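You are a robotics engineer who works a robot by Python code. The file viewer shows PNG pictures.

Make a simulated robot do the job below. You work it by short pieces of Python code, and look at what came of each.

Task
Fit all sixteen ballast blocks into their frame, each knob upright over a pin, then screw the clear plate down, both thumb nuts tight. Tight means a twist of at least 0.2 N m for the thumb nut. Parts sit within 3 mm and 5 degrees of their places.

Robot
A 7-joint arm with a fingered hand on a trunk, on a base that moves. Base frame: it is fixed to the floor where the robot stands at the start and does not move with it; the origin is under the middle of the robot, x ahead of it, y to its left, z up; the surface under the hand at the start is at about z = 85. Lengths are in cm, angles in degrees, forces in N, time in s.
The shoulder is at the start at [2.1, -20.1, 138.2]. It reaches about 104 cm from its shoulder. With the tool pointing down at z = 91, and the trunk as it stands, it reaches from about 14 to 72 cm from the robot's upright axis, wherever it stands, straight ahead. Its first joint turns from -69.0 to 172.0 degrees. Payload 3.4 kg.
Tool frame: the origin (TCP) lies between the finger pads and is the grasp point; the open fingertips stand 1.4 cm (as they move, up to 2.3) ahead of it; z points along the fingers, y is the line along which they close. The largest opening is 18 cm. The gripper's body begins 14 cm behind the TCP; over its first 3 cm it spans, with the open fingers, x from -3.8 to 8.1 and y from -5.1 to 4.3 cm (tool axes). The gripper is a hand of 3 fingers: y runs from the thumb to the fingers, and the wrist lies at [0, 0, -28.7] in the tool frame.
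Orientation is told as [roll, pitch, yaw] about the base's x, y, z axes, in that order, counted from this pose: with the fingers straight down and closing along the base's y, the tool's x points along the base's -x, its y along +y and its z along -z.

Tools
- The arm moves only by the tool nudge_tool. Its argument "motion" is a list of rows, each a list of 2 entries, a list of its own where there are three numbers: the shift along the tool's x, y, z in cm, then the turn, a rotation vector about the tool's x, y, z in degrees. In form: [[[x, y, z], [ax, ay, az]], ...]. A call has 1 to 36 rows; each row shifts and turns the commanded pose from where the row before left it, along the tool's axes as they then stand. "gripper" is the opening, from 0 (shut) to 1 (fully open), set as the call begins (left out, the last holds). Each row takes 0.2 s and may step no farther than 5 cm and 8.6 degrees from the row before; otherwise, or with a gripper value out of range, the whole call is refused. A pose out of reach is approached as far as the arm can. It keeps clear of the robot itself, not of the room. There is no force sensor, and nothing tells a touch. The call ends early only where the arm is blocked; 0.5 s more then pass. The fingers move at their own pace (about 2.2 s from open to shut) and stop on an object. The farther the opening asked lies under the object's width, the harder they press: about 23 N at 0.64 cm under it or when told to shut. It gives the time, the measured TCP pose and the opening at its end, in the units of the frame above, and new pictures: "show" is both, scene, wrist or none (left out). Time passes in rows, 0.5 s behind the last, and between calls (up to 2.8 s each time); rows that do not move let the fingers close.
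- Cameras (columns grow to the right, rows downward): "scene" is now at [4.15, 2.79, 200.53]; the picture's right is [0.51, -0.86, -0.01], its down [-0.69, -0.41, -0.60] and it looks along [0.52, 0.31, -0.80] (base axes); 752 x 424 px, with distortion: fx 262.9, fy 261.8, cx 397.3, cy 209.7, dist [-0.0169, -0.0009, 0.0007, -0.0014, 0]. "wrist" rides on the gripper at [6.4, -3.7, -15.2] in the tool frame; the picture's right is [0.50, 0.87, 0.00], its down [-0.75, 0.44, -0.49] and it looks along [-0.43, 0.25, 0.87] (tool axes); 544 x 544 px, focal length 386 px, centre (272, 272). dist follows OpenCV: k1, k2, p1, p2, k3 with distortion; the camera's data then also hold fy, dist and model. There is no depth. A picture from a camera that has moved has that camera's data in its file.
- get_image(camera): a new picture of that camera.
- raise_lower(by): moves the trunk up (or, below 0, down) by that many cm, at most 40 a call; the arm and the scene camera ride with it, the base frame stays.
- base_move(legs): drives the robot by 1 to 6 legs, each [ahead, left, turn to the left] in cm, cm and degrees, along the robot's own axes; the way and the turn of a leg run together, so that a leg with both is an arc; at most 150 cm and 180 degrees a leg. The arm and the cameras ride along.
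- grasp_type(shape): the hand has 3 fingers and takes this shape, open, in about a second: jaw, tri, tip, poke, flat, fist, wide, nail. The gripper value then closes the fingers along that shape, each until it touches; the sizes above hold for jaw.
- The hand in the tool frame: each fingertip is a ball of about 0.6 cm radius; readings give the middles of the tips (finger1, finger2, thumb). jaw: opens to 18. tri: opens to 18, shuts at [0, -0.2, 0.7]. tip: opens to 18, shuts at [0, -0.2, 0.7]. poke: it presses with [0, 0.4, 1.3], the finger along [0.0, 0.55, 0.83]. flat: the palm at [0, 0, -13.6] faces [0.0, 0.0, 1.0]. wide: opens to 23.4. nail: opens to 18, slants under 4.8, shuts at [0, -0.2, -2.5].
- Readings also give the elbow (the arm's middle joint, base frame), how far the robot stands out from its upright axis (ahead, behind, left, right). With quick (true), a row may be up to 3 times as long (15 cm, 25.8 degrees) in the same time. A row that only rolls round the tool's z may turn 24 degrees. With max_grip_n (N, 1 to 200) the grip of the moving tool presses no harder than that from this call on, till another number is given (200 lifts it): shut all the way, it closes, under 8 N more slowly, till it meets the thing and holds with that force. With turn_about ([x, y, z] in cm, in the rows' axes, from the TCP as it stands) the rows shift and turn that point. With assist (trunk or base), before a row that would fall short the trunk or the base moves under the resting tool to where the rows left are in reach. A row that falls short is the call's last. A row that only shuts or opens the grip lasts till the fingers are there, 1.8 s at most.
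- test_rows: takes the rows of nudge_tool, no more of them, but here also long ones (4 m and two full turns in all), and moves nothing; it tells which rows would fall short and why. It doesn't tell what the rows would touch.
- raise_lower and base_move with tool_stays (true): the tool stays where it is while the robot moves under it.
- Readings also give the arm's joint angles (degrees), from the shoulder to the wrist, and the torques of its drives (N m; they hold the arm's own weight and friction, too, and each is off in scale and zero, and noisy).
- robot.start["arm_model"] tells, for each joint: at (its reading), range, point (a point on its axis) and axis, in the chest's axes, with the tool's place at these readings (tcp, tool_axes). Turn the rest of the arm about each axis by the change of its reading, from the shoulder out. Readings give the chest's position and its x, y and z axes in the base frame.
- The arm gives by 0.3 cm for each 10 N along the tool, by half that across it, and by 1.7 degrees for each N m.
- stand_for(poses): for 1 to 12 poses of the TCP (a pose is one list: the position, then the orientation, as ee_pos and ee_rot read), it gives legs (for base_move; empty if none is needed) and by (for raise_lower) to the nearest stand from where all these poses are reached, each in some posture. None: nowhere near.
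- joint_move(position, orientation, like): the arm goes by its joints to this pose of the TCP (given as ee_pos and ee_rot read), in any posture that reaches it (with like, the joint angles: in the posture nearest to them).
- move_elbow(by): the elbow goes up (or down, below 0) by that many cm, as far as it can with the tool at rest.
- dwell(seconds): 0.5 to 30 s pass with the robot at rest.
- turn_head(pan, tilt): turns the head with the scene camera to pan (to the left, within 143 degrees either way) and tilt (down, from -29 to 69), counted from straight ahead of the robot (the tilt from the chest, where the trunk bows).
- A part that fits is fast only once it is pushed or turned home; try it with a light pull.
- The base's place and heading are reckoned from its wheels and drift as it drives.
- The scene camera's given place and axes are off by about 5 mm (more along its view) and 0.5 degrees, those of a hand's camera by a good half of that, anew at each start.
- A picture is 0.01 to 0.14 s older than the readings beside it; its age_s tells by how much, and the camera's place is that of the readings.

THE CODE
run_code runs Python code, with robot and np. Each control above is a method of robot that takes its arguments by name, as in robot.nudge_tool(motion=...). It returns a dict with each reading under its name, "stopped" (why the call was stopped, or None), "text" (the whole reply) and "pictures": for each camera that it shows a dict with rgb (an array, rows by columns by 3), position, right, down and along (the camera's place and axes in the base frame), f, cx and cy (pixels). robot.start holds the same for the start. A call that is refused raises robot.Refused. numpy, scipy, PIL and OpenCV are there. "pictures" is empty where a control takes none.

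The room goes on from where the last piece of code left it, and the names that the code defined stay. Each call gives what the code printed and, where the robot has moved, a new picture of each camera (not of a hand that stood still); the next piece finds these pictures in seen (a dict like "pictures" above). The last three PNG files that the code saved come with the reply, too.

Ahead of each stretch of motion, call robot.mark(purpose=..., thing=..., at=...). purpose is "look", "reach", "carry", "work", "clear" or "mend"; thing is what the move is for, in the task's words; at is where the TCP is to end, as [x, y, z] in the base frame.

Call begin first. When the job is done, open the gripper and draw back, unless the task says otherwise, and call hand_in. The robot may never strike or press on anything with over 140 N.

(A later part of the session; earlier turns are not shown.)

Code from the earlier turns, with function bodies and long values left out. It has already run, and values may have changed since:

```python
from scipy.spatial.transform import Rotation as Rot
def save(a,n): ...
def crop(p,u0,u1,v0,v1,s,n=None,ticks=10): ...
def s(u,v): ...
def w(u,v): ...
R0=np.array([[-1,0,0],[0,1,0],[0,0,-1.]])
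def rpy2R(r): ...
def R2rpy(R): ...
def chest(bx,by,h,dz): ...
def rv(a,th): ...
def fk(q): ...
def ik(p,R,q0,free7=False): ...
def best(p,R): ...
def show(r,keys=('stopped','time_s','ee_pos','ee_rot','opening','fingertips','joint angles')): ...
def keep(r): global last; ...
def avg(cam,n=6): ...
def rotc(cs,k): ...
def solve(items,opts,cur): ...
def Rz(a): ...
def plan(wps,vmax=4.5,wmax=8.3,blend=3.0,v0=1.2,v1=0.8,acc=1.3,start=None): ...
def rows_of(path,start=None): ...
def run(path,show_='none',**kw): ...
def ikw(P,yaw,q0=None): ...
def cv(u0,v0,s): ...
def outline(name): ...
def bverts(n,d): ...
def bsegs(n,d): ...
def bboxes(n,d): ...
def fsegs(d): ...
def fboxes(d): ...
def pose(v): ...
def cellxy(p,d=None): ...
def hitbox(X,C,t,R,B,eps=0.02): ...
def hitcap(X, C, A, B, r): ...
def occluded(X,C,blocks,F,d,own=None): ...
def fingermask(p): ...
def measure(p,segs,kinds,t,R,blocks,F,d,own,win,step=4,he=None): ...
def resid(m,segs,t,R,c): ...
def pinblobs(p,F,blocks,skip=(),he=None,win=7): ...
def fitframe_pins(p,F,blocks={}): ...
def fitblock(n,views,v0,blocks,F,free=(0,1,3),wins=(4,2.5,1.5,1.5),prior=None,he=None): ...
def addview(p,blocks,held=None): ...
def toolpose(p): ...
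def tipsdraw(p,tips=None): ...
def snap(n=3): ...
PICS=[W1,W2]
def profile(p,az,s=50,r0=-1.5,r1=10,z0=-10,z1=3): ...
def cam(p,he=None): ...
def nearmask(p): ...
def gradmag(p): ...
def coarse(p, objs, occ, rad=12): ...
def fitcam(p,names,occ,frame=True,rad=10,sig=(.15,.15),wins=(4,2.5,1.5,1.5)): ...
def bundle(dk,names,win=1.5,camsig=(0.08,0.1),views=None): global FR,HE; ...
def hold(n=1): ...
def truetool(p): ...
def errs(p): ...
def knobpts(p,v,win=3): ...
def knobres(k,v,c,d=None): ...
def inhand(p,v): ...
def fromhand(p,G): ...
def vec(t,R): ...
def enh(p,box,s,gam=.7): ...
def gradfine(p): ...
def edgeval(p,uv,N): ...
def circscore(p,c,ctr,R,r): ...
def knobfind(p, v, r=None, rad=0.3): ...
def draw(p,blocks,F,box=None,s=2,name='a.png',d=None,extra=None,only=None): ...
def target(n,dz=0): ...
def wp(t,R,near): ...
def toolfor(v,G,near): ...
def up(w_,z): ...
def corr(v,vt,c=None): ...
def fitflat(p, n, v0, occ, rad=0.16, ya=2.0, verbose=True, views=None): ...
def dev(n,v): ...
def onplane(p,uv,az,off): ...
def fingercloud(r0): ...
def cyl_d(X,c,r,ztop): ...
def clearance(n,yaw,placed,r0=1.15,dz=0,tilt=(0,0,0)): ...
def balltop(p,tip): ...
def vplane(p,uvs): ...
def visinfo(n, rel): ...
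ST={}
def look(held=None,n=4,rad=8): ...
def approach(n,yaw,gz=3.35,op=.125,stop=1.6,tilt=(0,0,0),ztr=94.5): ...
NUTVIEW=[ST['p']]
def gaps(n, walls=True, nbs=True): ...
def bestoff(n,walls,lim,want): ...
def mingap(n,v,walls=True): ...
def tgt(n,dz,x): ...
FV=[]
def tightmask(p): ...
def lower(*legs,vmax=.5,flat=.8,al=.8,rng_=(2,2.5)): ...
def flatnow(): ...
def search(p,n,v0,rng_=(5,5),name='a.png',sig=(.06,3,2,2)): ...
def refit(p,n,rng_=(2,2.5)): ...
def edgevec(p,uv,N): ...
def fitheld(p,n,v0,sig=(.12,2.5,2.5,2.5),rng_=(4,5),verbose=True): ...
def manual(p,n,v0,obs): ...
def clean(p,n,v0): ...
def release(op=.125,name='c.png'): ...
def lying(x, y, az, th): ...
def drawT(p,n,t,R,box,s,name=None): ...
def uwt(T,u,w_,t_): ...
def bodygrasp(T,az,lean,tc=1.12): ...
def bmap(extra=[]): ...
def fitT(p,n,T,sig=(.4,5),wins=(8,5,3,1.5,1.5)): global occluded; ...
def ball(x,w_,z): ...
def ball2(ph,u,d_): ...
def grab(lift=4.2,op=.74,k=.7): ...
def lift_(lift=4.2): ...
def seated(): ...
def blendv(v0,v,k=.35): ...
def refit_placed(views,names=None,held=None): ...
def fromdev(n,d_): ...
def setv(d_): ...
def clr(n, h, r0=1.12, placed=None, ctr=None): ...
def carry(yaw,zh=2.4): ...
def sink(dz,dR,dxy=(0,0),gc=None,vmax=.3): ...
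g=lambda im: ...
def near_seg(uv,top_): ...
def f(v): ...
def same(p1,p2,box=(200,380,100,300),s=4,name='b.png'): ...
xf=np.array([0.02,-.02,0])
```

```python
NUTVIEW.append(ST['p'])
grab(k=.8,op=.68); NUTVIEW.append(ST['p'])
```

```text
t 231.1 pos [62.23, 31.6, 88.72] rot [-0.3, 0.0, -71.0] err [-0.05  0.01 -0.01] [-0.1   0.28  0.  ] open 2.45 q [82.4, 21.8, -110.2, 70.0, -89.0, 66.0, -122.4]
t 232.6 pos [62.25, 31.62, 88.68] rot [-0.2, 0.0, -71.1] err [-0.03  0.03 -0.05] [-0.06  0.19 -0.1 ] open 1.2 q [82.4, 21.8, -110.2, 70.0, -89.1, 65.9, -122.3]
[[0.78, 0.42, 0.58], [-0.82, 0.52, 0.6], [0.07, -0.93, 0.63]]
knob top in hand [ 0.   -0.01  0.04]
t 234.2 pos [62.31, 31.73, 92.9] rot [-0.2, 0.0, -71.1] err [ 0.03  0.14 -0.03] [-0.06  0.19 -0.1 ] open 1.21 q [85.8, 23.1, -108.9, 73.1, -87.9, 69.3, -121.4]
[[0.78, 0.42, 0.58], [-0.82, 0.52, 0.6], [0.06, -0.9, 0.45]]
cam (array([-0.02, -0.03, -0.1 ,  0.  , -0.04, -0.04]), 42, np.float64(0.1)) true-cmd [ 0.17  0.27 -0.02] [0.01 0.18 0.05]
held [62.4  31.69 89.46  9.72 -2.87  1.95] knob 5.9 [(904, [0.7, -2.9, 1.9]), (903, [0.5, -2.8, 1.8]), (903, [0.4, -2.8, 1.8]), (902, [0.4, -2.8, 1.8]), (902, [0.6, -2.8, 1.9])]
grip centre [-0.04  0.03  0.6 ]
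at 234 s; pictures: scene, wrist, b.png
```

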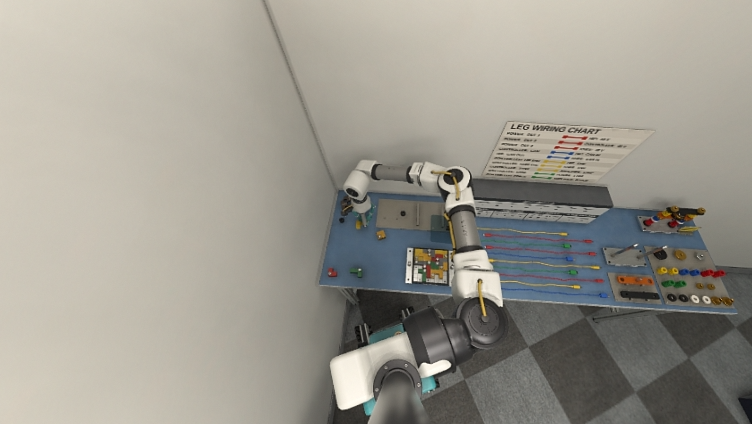

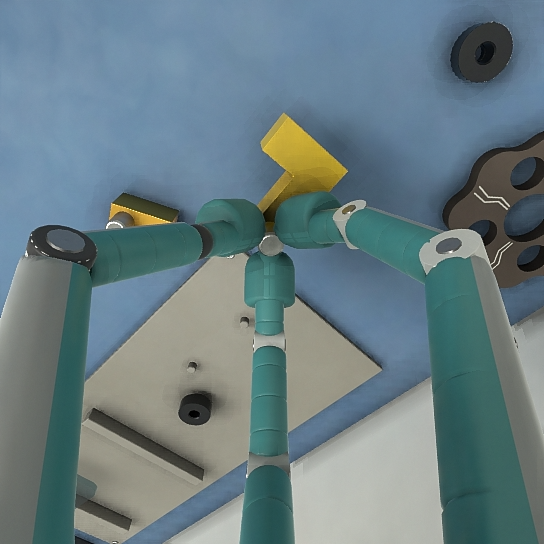

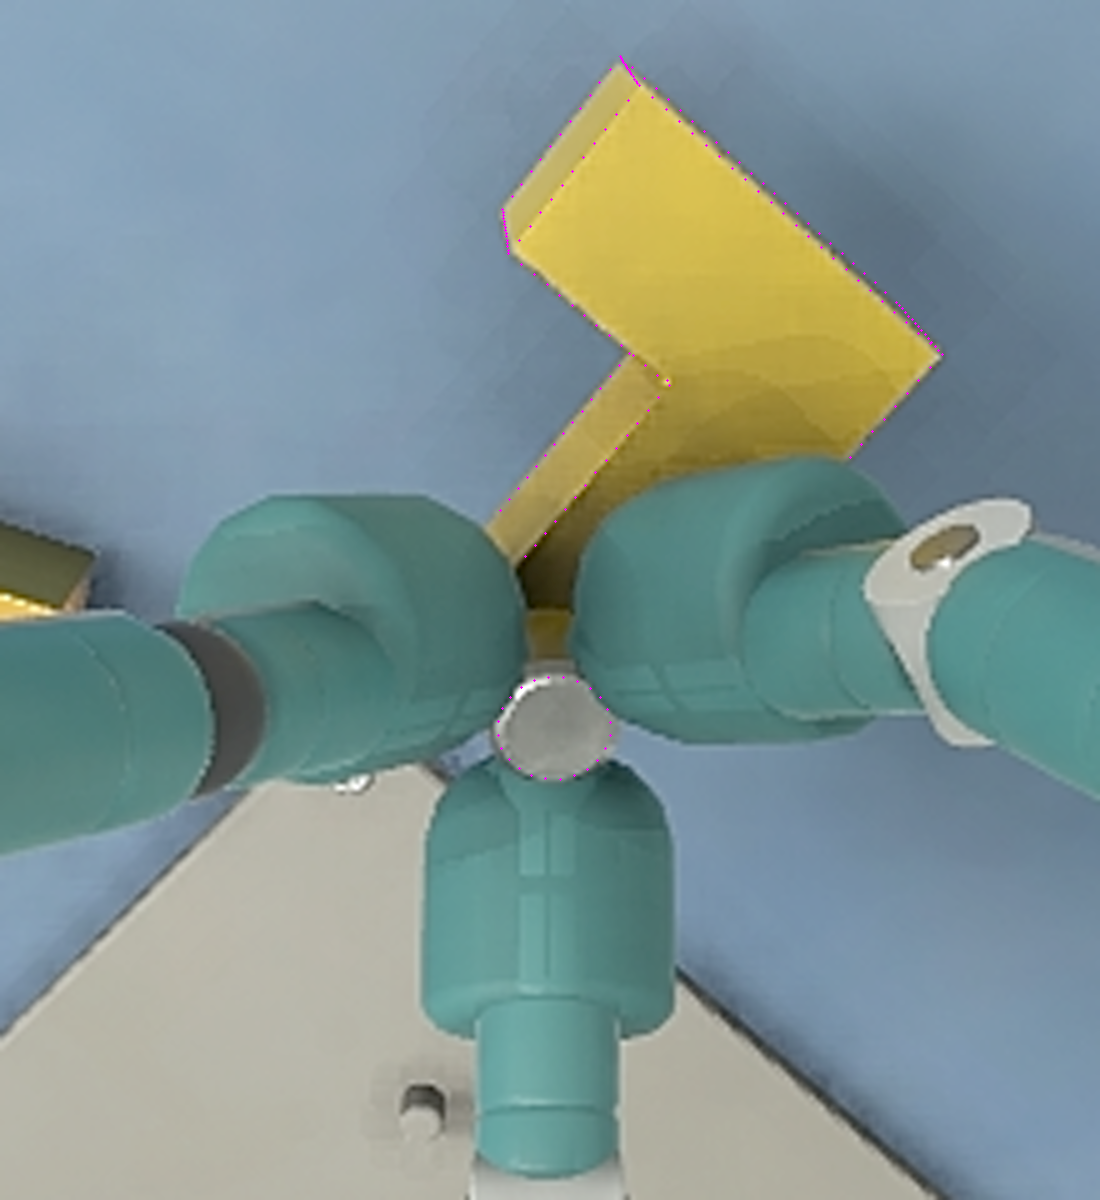

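```python
P0=ST['p']; refit_placed([FV[-1],FV[-2],PICS[-5]],['greyI','redL','orU','greenL1']); carry(105); same(P0,ST['p'],box=(200,380,100,300),s=5)
```

```text
greyI [0.07 0.05 0.  ] -> [-0.07  0.07 -0.35] 160
redL [0.04 0.04 0.62] -> [0.   0.05 0.44] 86
orU [ 0.1   0.07 -0.41] -> [ 0.11  0.07 -0.67] 501
greenL1 [-0.   -0.02 -0.35] -> [ 0.01 -0.02 -0.61] 482
entry [-0.    0.04  0.13] 0.062 final [0.01 0.04 0.14] 0.062
hand (array([41.36,  0.25, 91.82]), np.float64(104.23869539298643), array([-2.72,  2.  ,  0.  ])) finger room 0.31
t 240.4 pos [41.37, 0.14, 91.82] rot [2.8, 2.2, 104.3] err [ 0.01 -0.11  0.  ] [-0.11  0.17  0.01] open 1.22 q [84.3, 66.5, -118.2, 133.9, -113.7, 71.0, 85.4]
[[0.8, 0.53, 0.58], [-0.82, 0.52, 0.6], [0.06, -0.9, 0.45]]
cam (array([-0.  , -0.13, -0.06, -0.38,  0.29,  0.17]), 709, np.float64(0.36)) true-cmd [-0.03 -0.13  0.07] [-0.29  0.6  -0.04]
pred [-0.08 -0.1   2.48  0.09 -0.29  0.6 ]
held [  41.23    0.11   88.42 -175.1    -0.42    0.62] knob 5.3 [(857, [0.0, -0.1, 0.0]), (857, [0.0, -0.1, 0.0]), (856, [-0.3, -0.3, 0.9]), (836, [0.8, -1.1, -0.2]), (833, [0.6, -1.3, 0.3])]
dev [-0.09 -0.1   2.45  0.13 -0.42  0.62] {'wall': 0.005, 'redL': 0.194, 'greenL1': 0.204, 'orU': -0.078} grip centre [-0.05  0.04  0.62]
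use [-0.08 -0.1   2.46  0.1  -0.34  0.6 ] {'wall': 0.011, 'redL': 0.188, 'greenL1': 0.202, 'orU': -0.077}
at 240 s; pictures: scene, wrist, a.png, b.png
```

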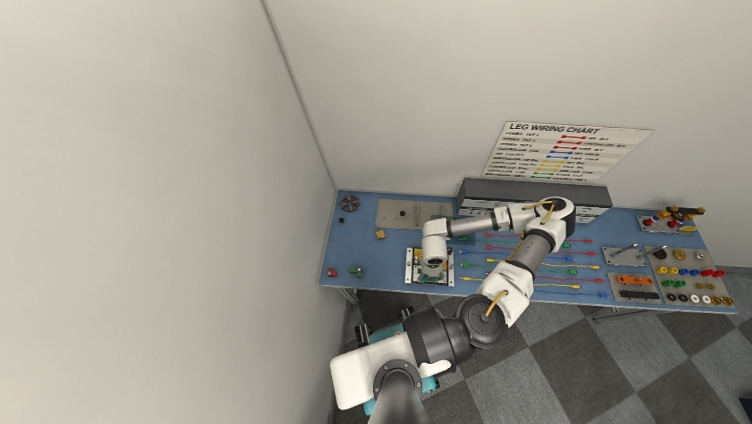

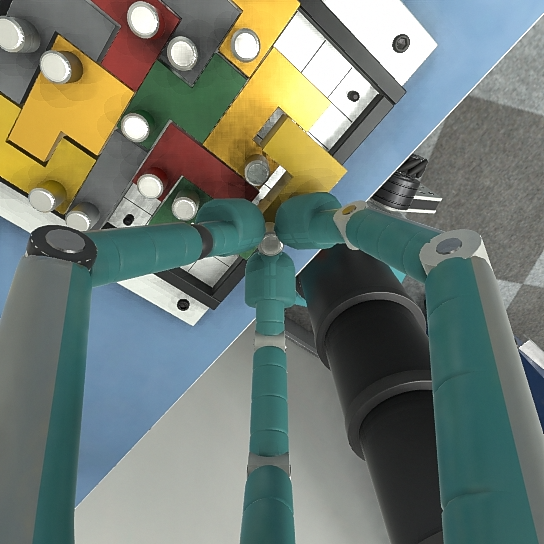

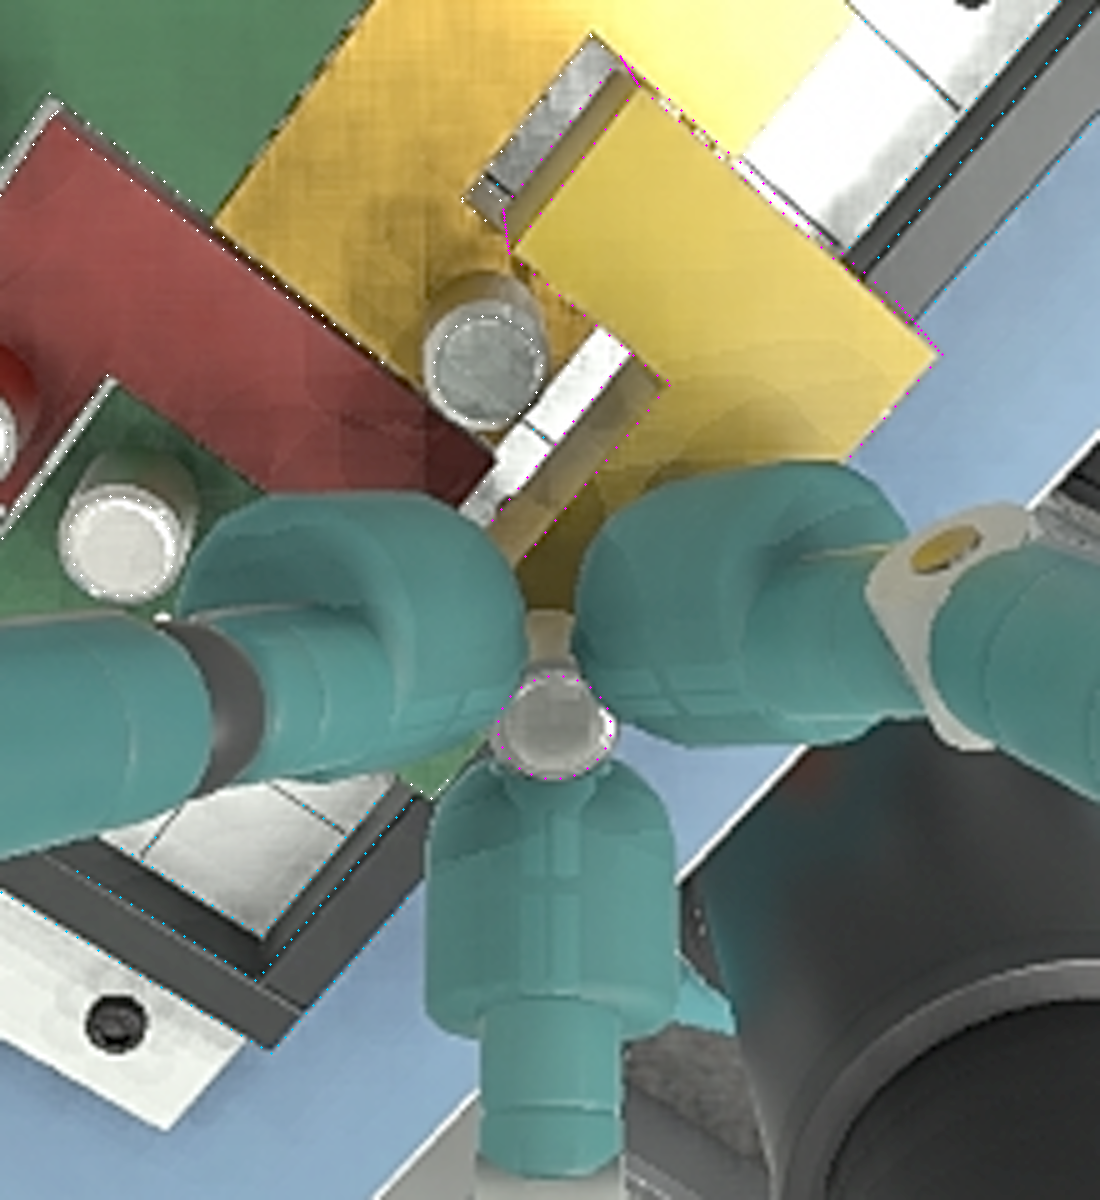

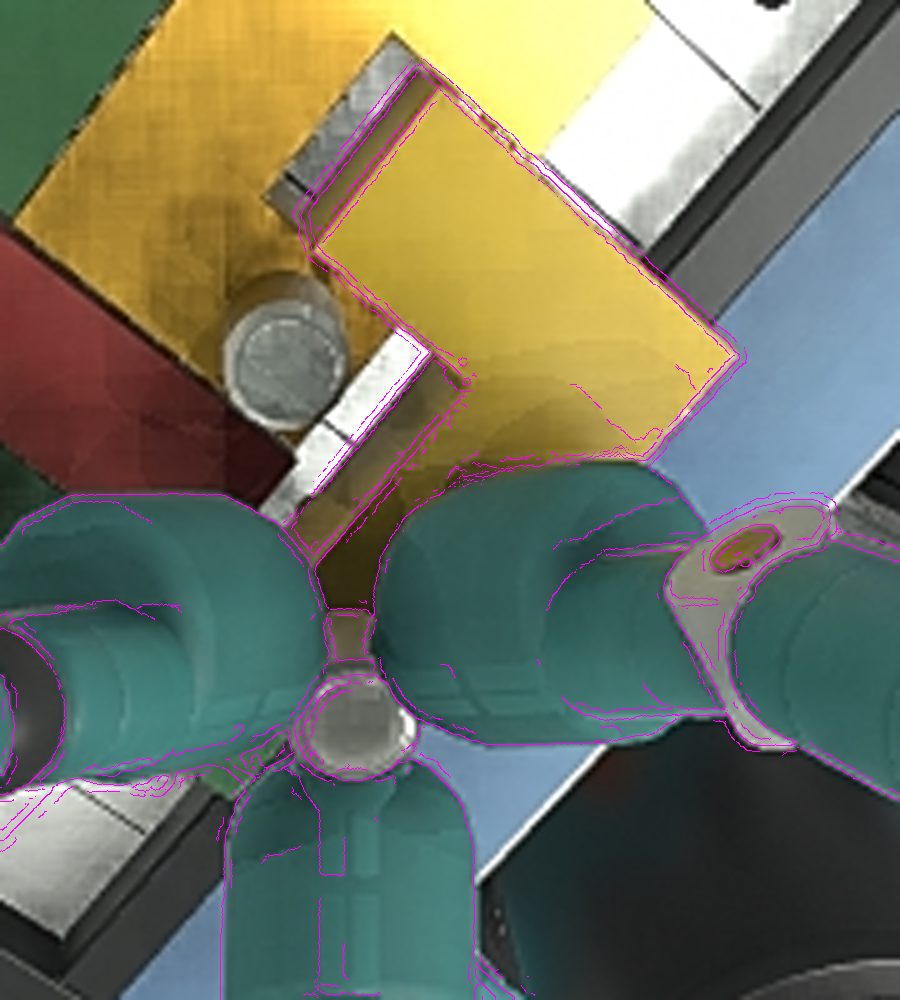

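```python
n='yelL1'; xe=np.array([-.03,.035,.1])
lower((2.15,xe),al=.85,vmax=.4,flat=1.2,rng_=(1,1.25))
```

```text
t 241.2 pos [41.41, 0.24, 91.62] rot [2.8, 2.2, 104.3] err [ 0.01 -0.13  0.1 ] [-0.11  0.17  0.01] open 1.22 q [83.9, 66.1, -118.2, 133.5, -113.9, 70.8, 85.5]
cam (array([-0.06, -0.02, -0.04, -0.19,  0.25,  0.03]), 721, np.float64(0.38)) true-cmd [-0.   -0.09  0.14] [-0.27  0.53 -0.03]
pred [-0.01  0.05  2.23  0.11 -0.32  0.54]
held [  41.28    0.31   88.17 -175.08   -0.16    0.73] knob 5.3 [(894, [0.0, 0.2, 0.2]), (894, [0.0, 0.2, 0.2]), (894, [0.0, 0.2, 0.2]), (894, [0.1, 0.2, 0.3]), (893, [0.1, 0.1, 0.3])]
dev [-0.02  0.1   2.2   0.15 -0.16  0.73] {'wall': 0.071, 'redL': 0.128, 'greenL1': 0.008, 'orU': 0.052} grip centre [-0.09  0.03  0.64]
use [-0.01  0.07  2.22  0.12 -0.26  0.61] {'wall': 0.082, 'redL': 0.117, 'greenL1': 0.039, 'orU': 0.083}
at 241 s; pictures: scene, wrist, a.png
```

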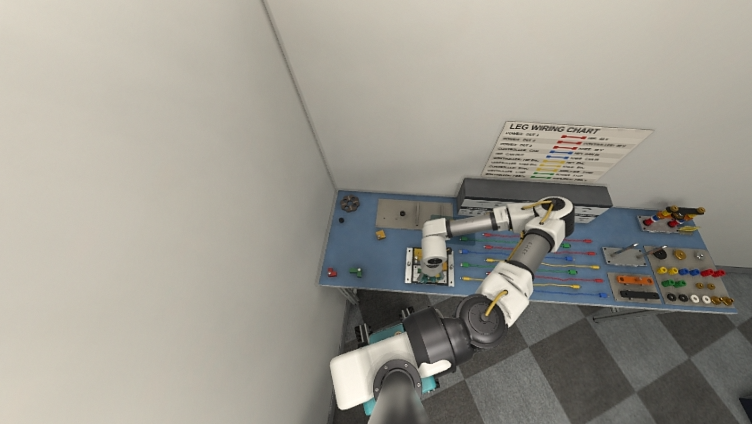

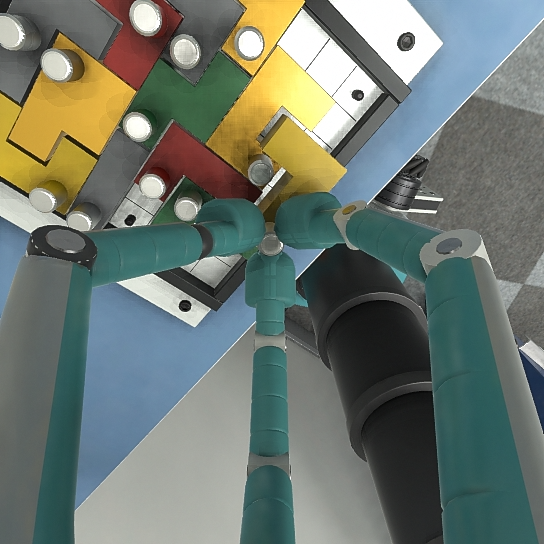

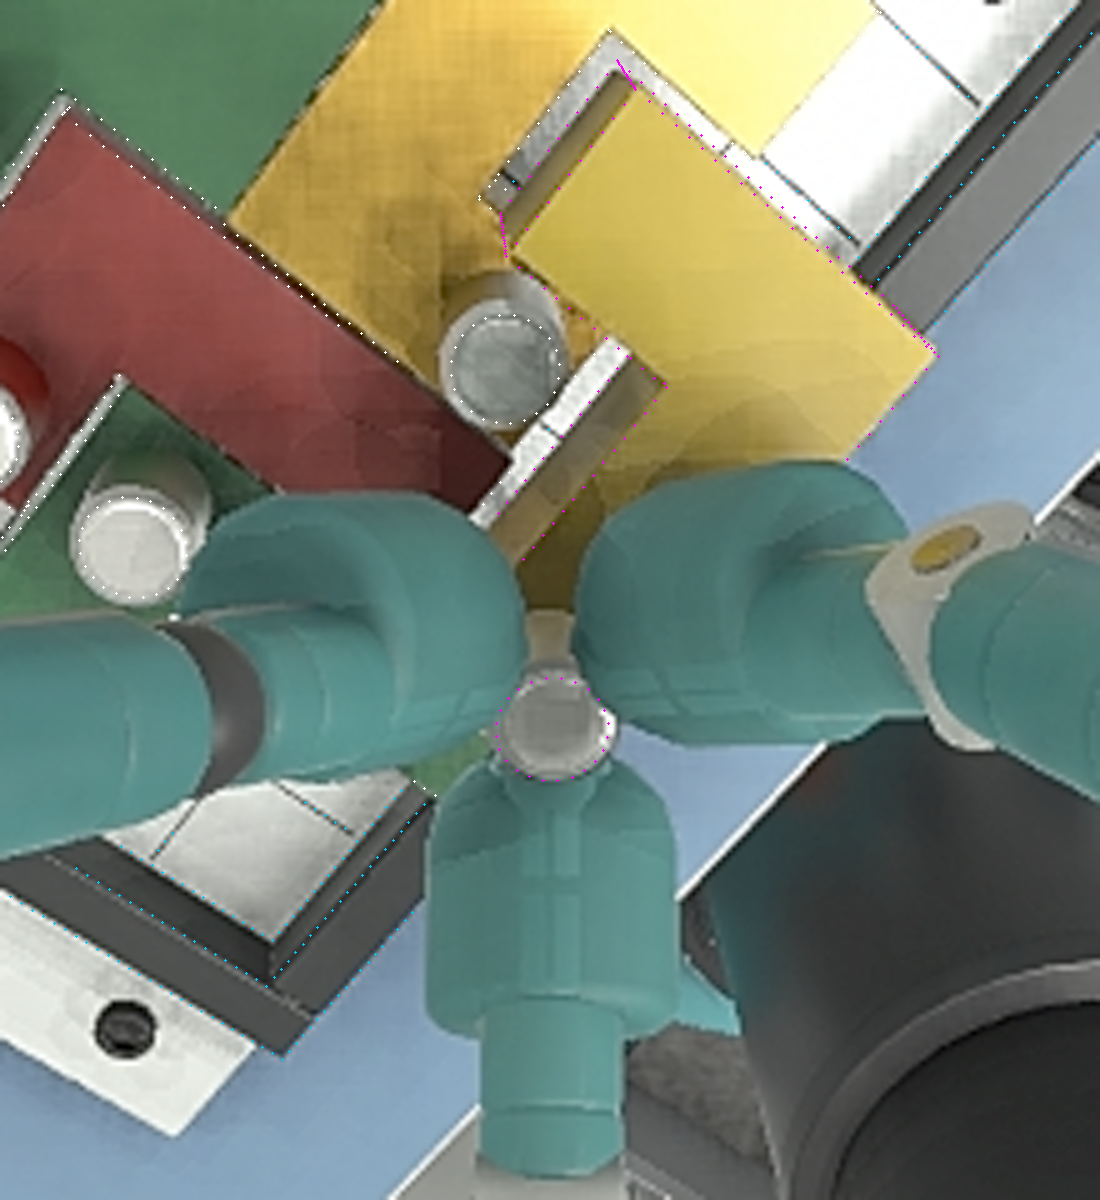

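```python
setv([-.02,.10,2.21,.13,-.2,.6]); xe=np.array([0,.035,.1]); xf=np.array([.03,.035,.1])
lower((2.1,xe),(1.7,xe),(1.3,xf),al=1,vmax=.35,flat=1.2,rng_=(1,1.25))
```

```text
{'wall': 0.073, 'redL': 0.126, 'greenL1': 0.005, 'orU': 0.048}
t 242.4 pos [41.44, 0.23, 90.57] rot [2.8, 2.2, 104.3] err [-0.02 -0.08 -0.04] [-0.11  0.17  0.04] open 1.22 q [82.8, 65.6, -118.4, 132.5, -114.8, 70.0, 85.5]
cam (array([-0.03, -0.09, -0.08, -0.28,  0.19,  0.04]), 742, np.float64(0.36)) true-cmd [ 0.05 -0.04  0.14] [-0.27  0.48  0.03]
pred [ 0.09  0.08  1.29  0.16 -0.2   0.55]
held [  41.4     0.26   87.25 -175.15   -0.19    0.57] knob 5.4 [(634, [-0.1, 0.0, 0.0]), (634, [-0.1, 0.0, 0.0]), (634, [-0.6, -0.2, -1.2]), (634, [0.3, -0.1, 1.5]), (632, [-0.1, 0.2, -0.8])]
dev [ 0.09  0.04  1.28  0.08 -0.18  0.57] {'wall': 0.184, 'redL': 0.015, 'greenL1': 0.068, 'orU': 0.057} grip centre [-0.05  0.04  0.64]
use [ 0.09  0.07  1.29  0.13 -0.19  0.56] {'wall': 0.184, 'redL': 0.015, 'greenL1': 0.039, 'orU': 0.072}
at 242 s; pictures: scene, wrist, a.png
```

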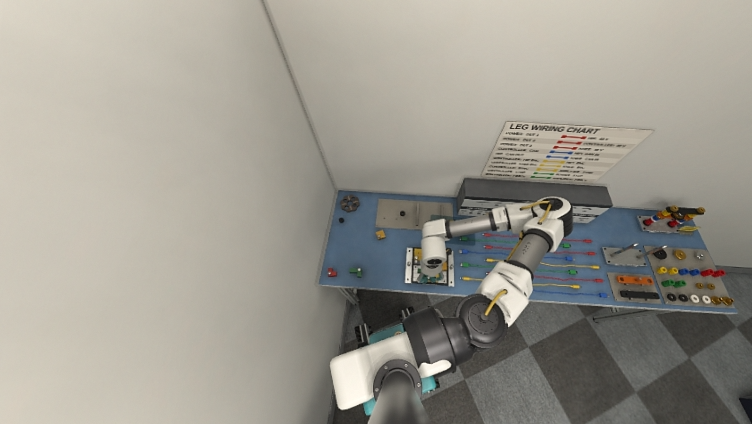

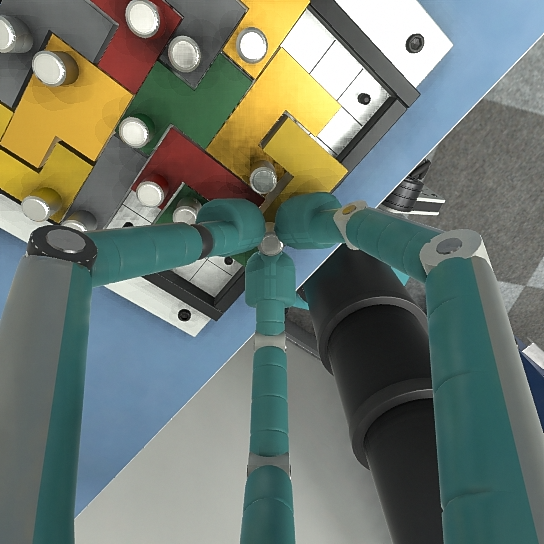

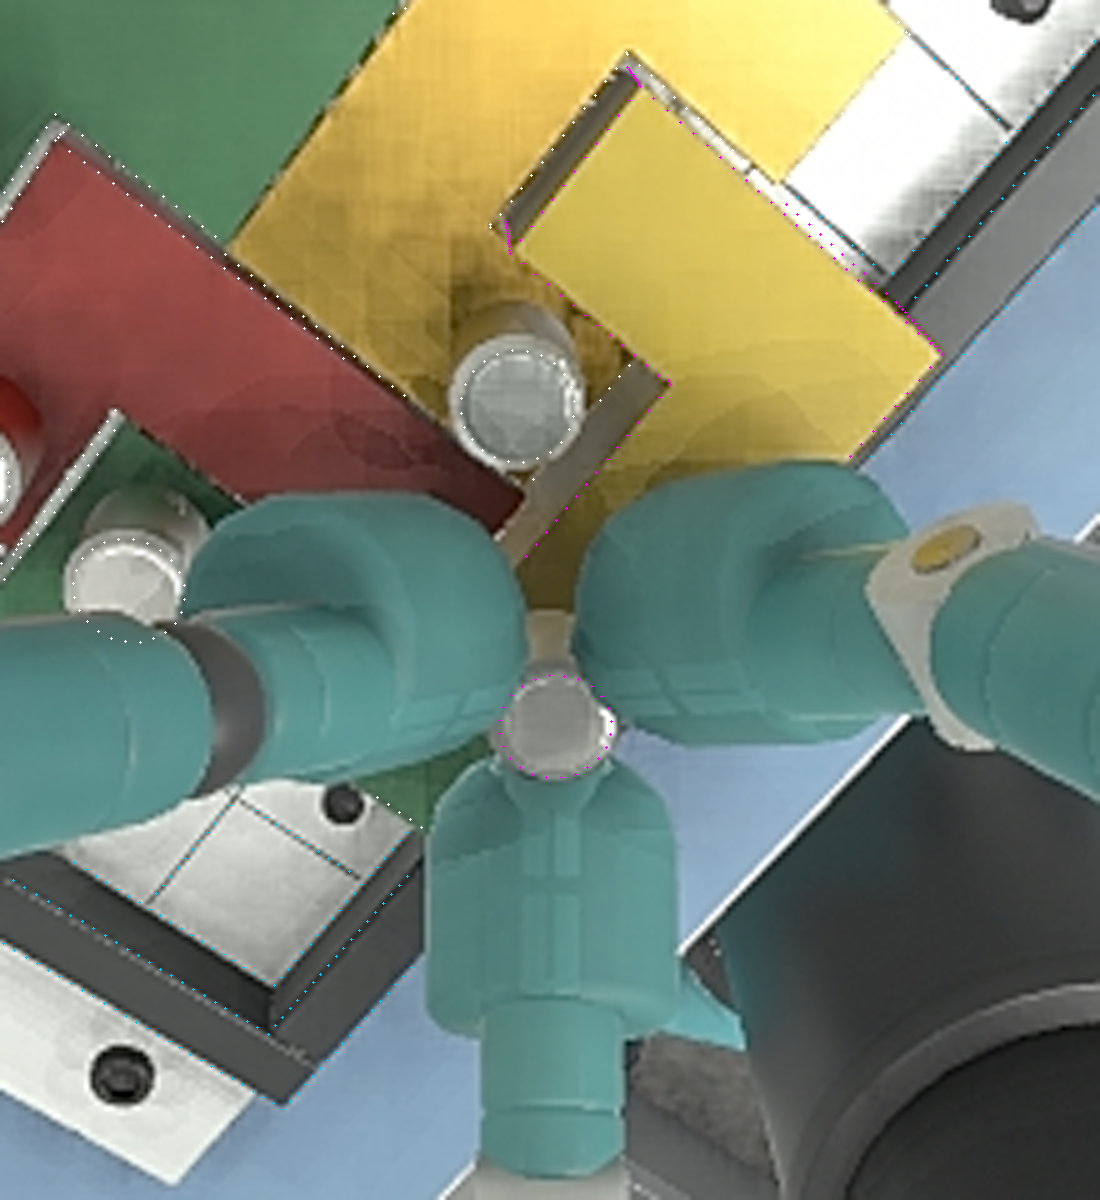

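```python
xf=np.array([.02,.04,.1])
lower((1.05,xf),(.02,xf),al=.95,rng_=(1,1.25)); seated()
```

```text
t 243.7 pos [41.46, 0.34, 89.43] rot [2.8, 2.2, 104.3] err [0.07 0.07 0.09] [-0.11  0.17  0.07] open 1.17 q [82.0, 64.4, -119.7, 131.2, -116.3, 68.3, 86.2]
cam (array([-0.07, -0.1 ,  0.02, -0.15,  0.09,  0.07]), 754, np.float64(0.38)) true-cmd [0.06 0.01 0.1 ] [-0.31  0.4   0.05]
pred [ 0.04  0.09 -0.01  0.11 -0.23  0.48]
held [  41.36    0.28   85.95 -175.99   -0.6     0.48] knob 6.2 [(622, [-0.9, -0.4, 0.0]), (621, [-1.0, -0.4, -0.6]), (616, [-0.6, -0.4, 0.4]), (616, [-0.6, -0.4, 0.4]), (616, [-0.8, -0.2, -1.0])]
dev [ 0.05  0.06 -0.02 -0.76 -0.6   0.48] {'wall': 0.088, 'redL': 0.042, 'greenL1': 0.056, 'orU': 0.059} grip centre [-0.06  0.03  0.65]
use [ 0.04  0.08 -0.01 -0.19 -0.36  0.48] {'wall': 0.124, 'redL': 0.058, 'greenL1': 0.033, 'orU': 0.087}
seated
at 244 s; pictures: scene, wrist, a.png
```

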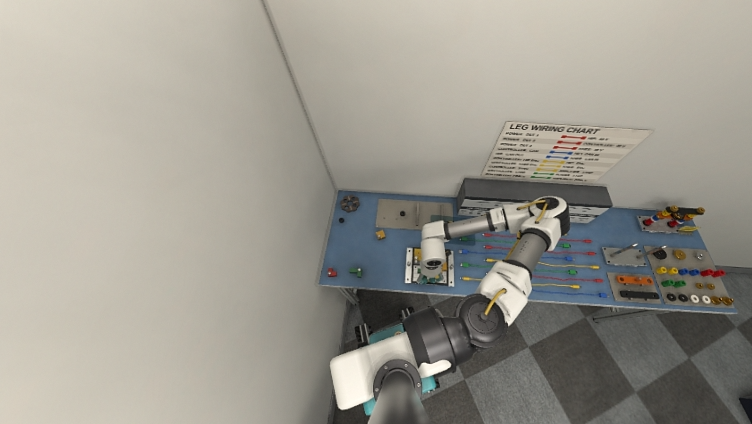

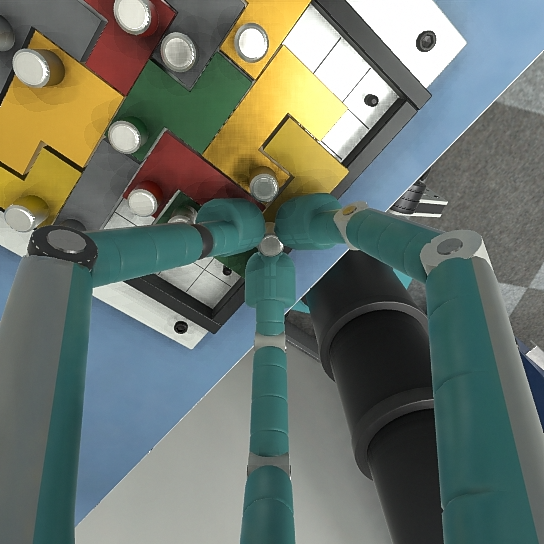

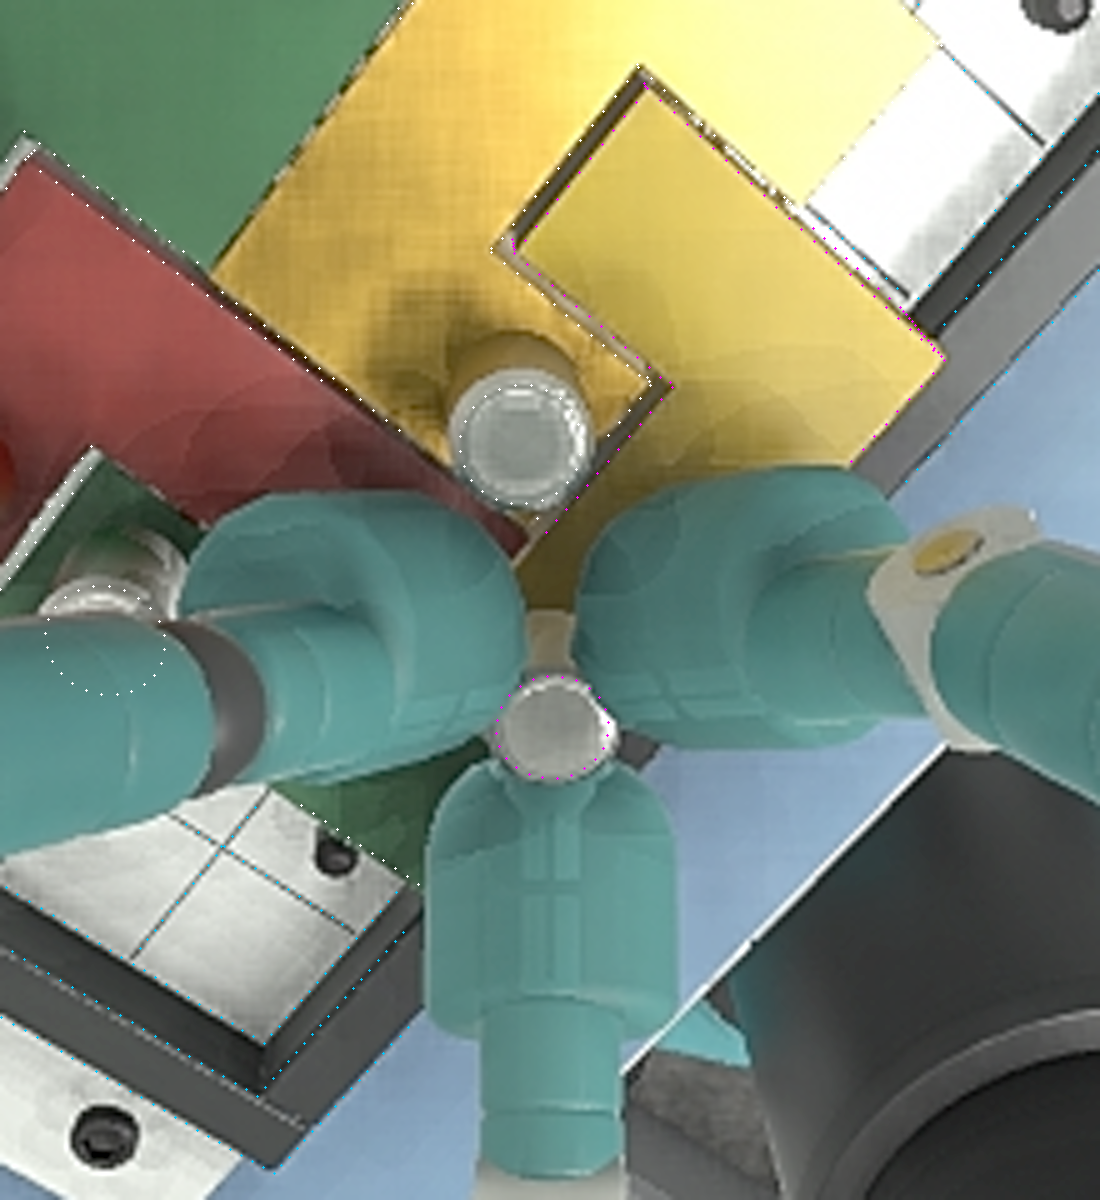

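```python
release(op=.115)
n='redV'; tg=target(n)
def hand_at(n,yaw,tilt,dz,gz):
    R=Rot.from_rotvec(tilt,degrees=True).as_matrix()@Rz(yaw)@R0
    return (target(n)[:3]+[0,0,dz+gz-.55]-R@[0,0,.55],yaw,np.array(tilt,float))
for gz in (3.45,):
  for dz in (0,.2,.4,.6,.8):
    for mag in (0,4,8,12):
        best=[]
        for yaw in range(10,60,3):
            for az in (range(-90,60,15) if mag else [0]):
                tl=mag*np.array([np.cos(np.radians(az)),np.sin(np.radians(az)),0]); h=hand_at(n,yaw,tl,dz,gz)
                o1=clr(n,h,1.1,placed=['greyI','redL','greenL1','yelU']); o2=clr(n,h,1.35,placed=['greyI','redL','greenL1','yelU'])
                best.append((min(min(o1.values(),default=.5),min(o2.values(),default=.5)),yaw,az,o1,o2))
        b=max(best,key=lambda a:a[0]); print(gz,dz,mag,b[:3],{k:float(v) for k,v in b[3].items() if v<.15},{k:float(v) for k,v in b[4].items() if v<.15})
```

```text
flat [ 0.1   0.08  0.   -1.14] 119 {'wall': 0.102, 'redL': -0.008, 'greenL1': 0.031, 'orU': 0.062}
t 245.1 pos [41.51, 0.32, 89.45] rot [2.8, 2.2, 104.3] err [0.12 0.05 0.11] [-0.11  0.17  0.07] open 2.16 q [82.1, 64.5, -119.7, 131.2, -116.2, 68.4, 86.1]
cam (array([-0.07, -0.1 ,  0.01, -0.17,  0.07,  0.07]), 776, np.float64(0.39)) true-cmd [ 0.11 -0.01  0.12] [-0.33  0.37  0.02]
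placed [ 0.08  0.01  0.   -0.31] 95 {'wall': 0.152, 'redL': 0.019, 'greenL1': 0.097, 'orU': 0.027}
3.45 0 0 (np.float64(-0.21), 31, 0) {'f2-greyI': -0.18, 'f2-post': -0.04, 'th-greyI': 0.1} {'f2-greyI': -0.07, 'f2-post': -0.21}
3.45 0 4 (np.float64(-0.16), 28, -60) {'f2-greyI': -0.15, 'f2-post': 0.05} {'f2-greyI': -0.1, 'f2-post': -0.16}
3.45 0 8 (np.float64(-0.1), 31, -30) {'f2-greyI': -0.09, 'f2-post': 0.13} {'f2-greyI': -0.04, 'f2-post': -0.1, 'th-redL': 0.08}
3.45 0 12 (np.float64(-0.03), 34, -30) {'f2-greyI': -0.03, 'th-greyI': 0.1} {'f2-greyI': 0.03, 'f2-post': -0.02, 'th-redL': 0.08}
3.45 0.2 0 (np.float64(-0.2), 28, 0) {'f2-greyI': -0.15, 'f2-post': 0.02} {'f2-greyI': -0.1, 'f2-post': -0.2}
3.45 0.2 4 (np.float64(-0.14), 31, 0) {'f2-greyI': -0.09, 'f2-post': 0.05, 'th-greyI': 0.14} {'f2-greyI': -0.04, 'f2-post': -0.14}
3.45 0.2 8 (np.float64(-0.09), 31, 0) {'f2-greyI': -0.09, 'f2-post': 0.14} {'f2-greyI': -0.05, 'f2-post': -0.06}
3.45 0.2 12 (np.float64(-0.02), 34, -30) {'f2-greyI': -0.02, 'th-greyI': 0.13} {'f2-greyI': 0.08, 'f2-post': -0.02}
3.45 0.4 0 (np.float64(-0.18), 22, 0) {'f2-greyI': -0.18, 'f2-post': 0.11} {'f2-greyI': -0.17, 'f2-post': -0.03}
3.45 0.4 4 (np.float64(-0.08), 25, -45) {'f2-greyI': -0.08, 'f2-post': 0.1} {'f2-greyI': -0.07, 'f2-post': -0.07}
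3.45 0.4 8 (np.float64(-0.05), 28, -30) {'f2-greyI': -0.01} {'f2-greyI': 0.03, 'f2-post': -0.05}
3.45 0.4 12 (np.float64(0.02), 22, -60) {'f2-greyI': 0.02} {'f2-greyI': 0.02, 'f2-post': 0.04}
3.45 0.6 0 (np.float64(-0.09), 19, 0) {'f2-greyI': -0.09} {'f2-greyI': -0.09, 'f2-post': 0.09}
3.45 0.6 4 (np.float64(-0.0), 22, -45) {'f2-greyI': 0.01} {'f2-greyI': 0.03, 'f2-post': -0.0}
3.45 0.6 8 (np.float64(0.05), 25, -15) {'f2-greyI': 0.05} {'f2-greyI': 0.11, 'f2-post': 0.06}
3.45 0.6 12 (np.float64(0.15), 28, -30) {} {}
3.45 0.8 0 (np.float64(0.02), 19, 0) {'f2-greyI': 0.02} {'f2-greyI': 0.03, 'f2-post': 0.09}
3.45 0.8 4 (np.float64(0.1), 22, -15) {'f2-greyI': 0.1} {'f2-greyI': 0.12, 'f2-post': 0.1}
3.45 0.8 8 (np.float64(0.15), 22, -30) {} {}
3.45 0.8 12 (np.float64(0.23), 25, -15) {} {}
at 245 s; pictures: scene, wrist, c.png
```

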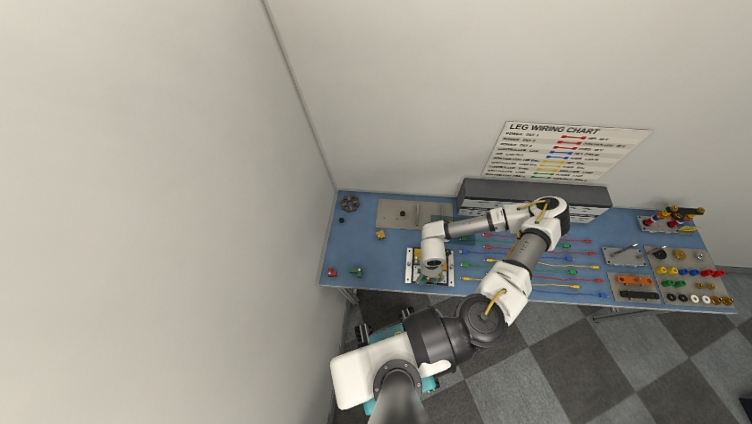

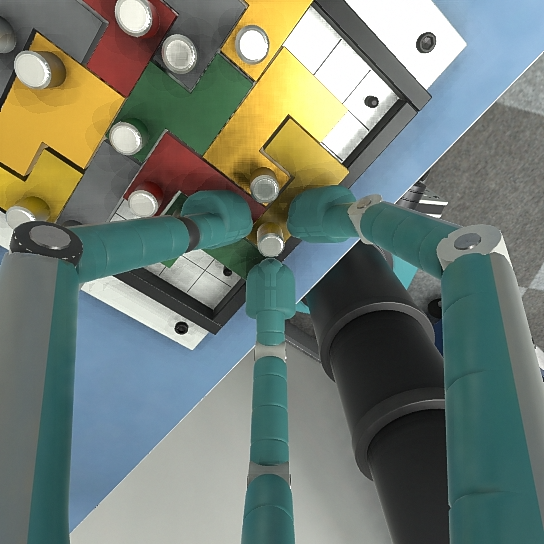

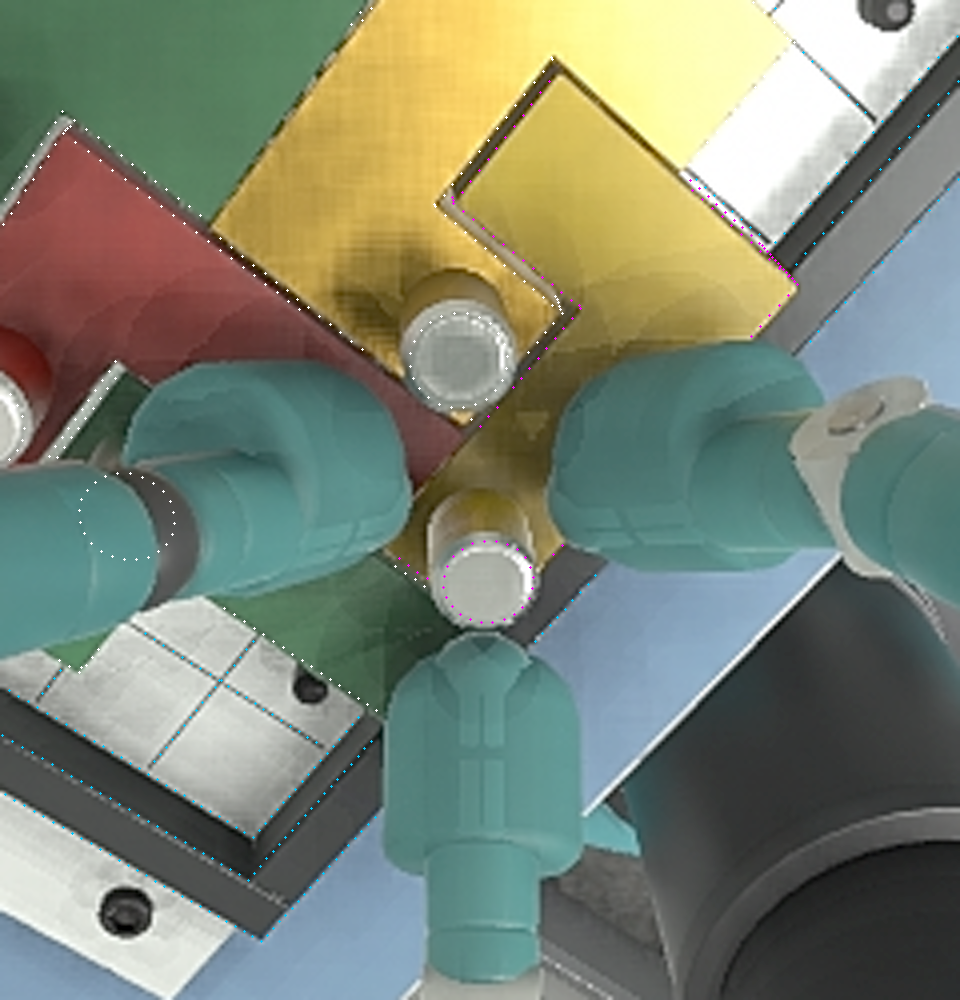

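```python
print([ (j['range']) for j in robot.start['arm_model']['joints']] if 'joints' in robot.start['arm_model'] else robot.start['arm_model'])
tl=10*np.array([np.cos(np.radians(69)),np.sin(np.radians(69)),0])
approach('redV',132,gz=3.42,tilt=tl)
```

```text
{'at': [-16.89, 114.0, 11.59, 99.31, -68.5, 80.09, 103.54], 'range': [[-66.0, 170.0], [-23.0, 147.0], [-147.0, 147.0], [2.0, 144.0], [-164.0, 164.0], [-115.0, 115.0], [-172.0, 172.0]], 'point': [[1.75, -11.78, 0.13], [1.75, -19.27, 0.18], [3.11, -29.79, 4.73], [9.45, -54.08, 15.02], [21.24, -54.34, 14.28], [42.85, -42.39, 10.09], [42.88, -42.45, 4.59]], 'axis': [[0.0, -1.0, 0.006], [-0.9574, 0.0017, 0.2888], [0.1175, -0.9112, 0.3949], [0.0662, 0.4039, 0.9124], [0.9588, 0.2274, -0.1702], [-0.2327, 0.9725, -0.012], [0.0046, -0.0112, -0.9999]], 'slides': [False, False, False, False, False, False, False], 'tcp': [42.99, -42.71, -18.63], 'tool_axes': [[-1.0, 0.0013, -0.0046], [0.0014, 0.9999, -0.0112], [0.0046, -0.0112, -0.9999]]}
t 248.5 pos [37.41, 42.59, 90.21] rot [4.7, -8.7, 131.5] err [0.1  0.04 0.02] [-0.23 -0.04 -0.12] open 2.48 q [76.5, 6.7, -103.6, 81.4, -93.1, 67.8, 60.6]
cam (array([-0.17, -0.11, -0.02, -0.63,  0.17,  0.32]), 198, np.float64(0.12)) true-cmd [0.   0.12 0.14] [-0.31  0.63 -0.24]
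block moved by [ 0.    0.01  0.   -0.36] 198
to go [ 0.   -0.11 -1.74]
at 249 s; pictures: scene, wrist, a.png
```

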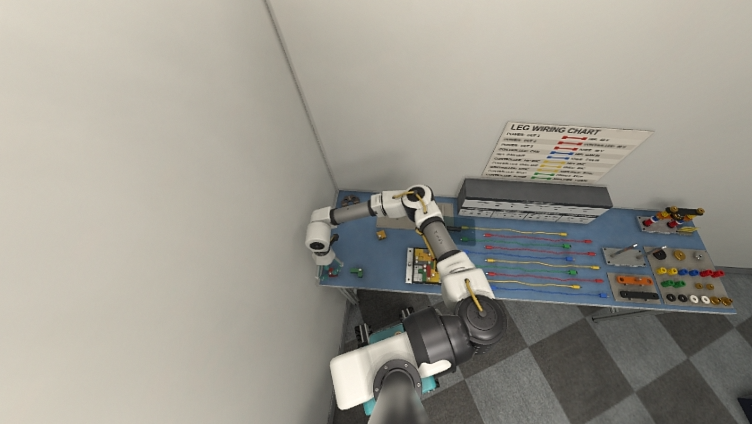

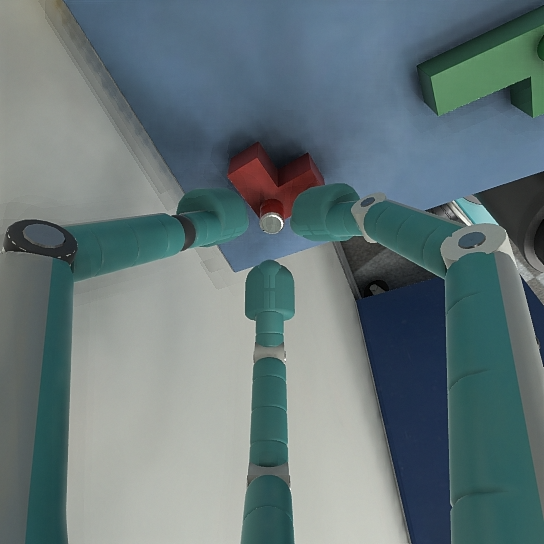

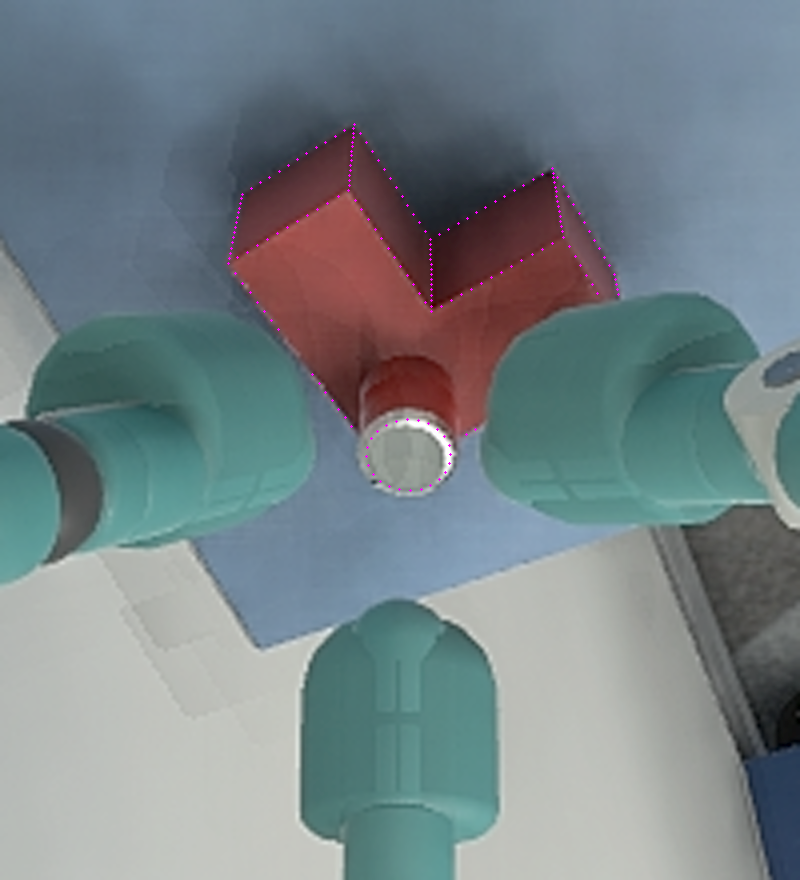

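```python
grab(k=.8,op=.77)
```

```text
t 249.7 pos [37.38, 42.44, 88.58] rot [4.5, -8.8, 131.7] err [ 0.07 -0.02  0.12] [-0.02 -0.12  0.04] open 2.48 q [75.1, 6.3, -104.2, 80.0, -94.0, 66.7, 60.0]
t 250.8 pos [37.39, 42.43, 88.52] rot [4.5, -8.8, 131.7] err [ 0.08 -0.03  0.06] [-0.02 -0.12  0.04] open 1.84 q [75.0, 6.3, -104.3, 79.9, -94.1, 66.6, 60.0]
[[0.78, 0.43, 0.5], [-0.74, 0.34, 0.5], [-0.07, -1.0, 0.35]]
knob top in hand [ 0.02 -0.06  0.1 ]
t 252.3 pos [37.34, 42.48, 92.7] rot [4.5, -8.8, 131.7] err [0.03 0.02 0.04] [-0.02 -0.12  0.04] open 1.91 q [78.3, 7.5, -102.3, 83.6, -92.2, 69.4, 61.8]
[[0.78, 0.43, 0.5], [-0.74, 0.34, 0.5], [-0.07, -1.0, 0.35]]
cam (array([-0.27, -0.17, -0.08, -0.48,  0.24,  0.37]), 125, np.float64(0.14)) true-cmd [0.04 0.06 0.02] [-0.39  0.58 -0.27]
held [37.27 42.68 89.28 12.72  1.7   2.79] knob 6.3 [(663, [-1.1, 1.7, 2.8]), (663, [-1.1, 1.8, 2.9]), (663, [-1.1, 1.5, 2.8]), (663, [-0.9, 1.7, 3.1]), (662, [-1.2, 1.6, 2.5])]
grip centre [ 0.07 -0.14  0.47]
at 252 s; pictures: scene, wrist, b.png
```

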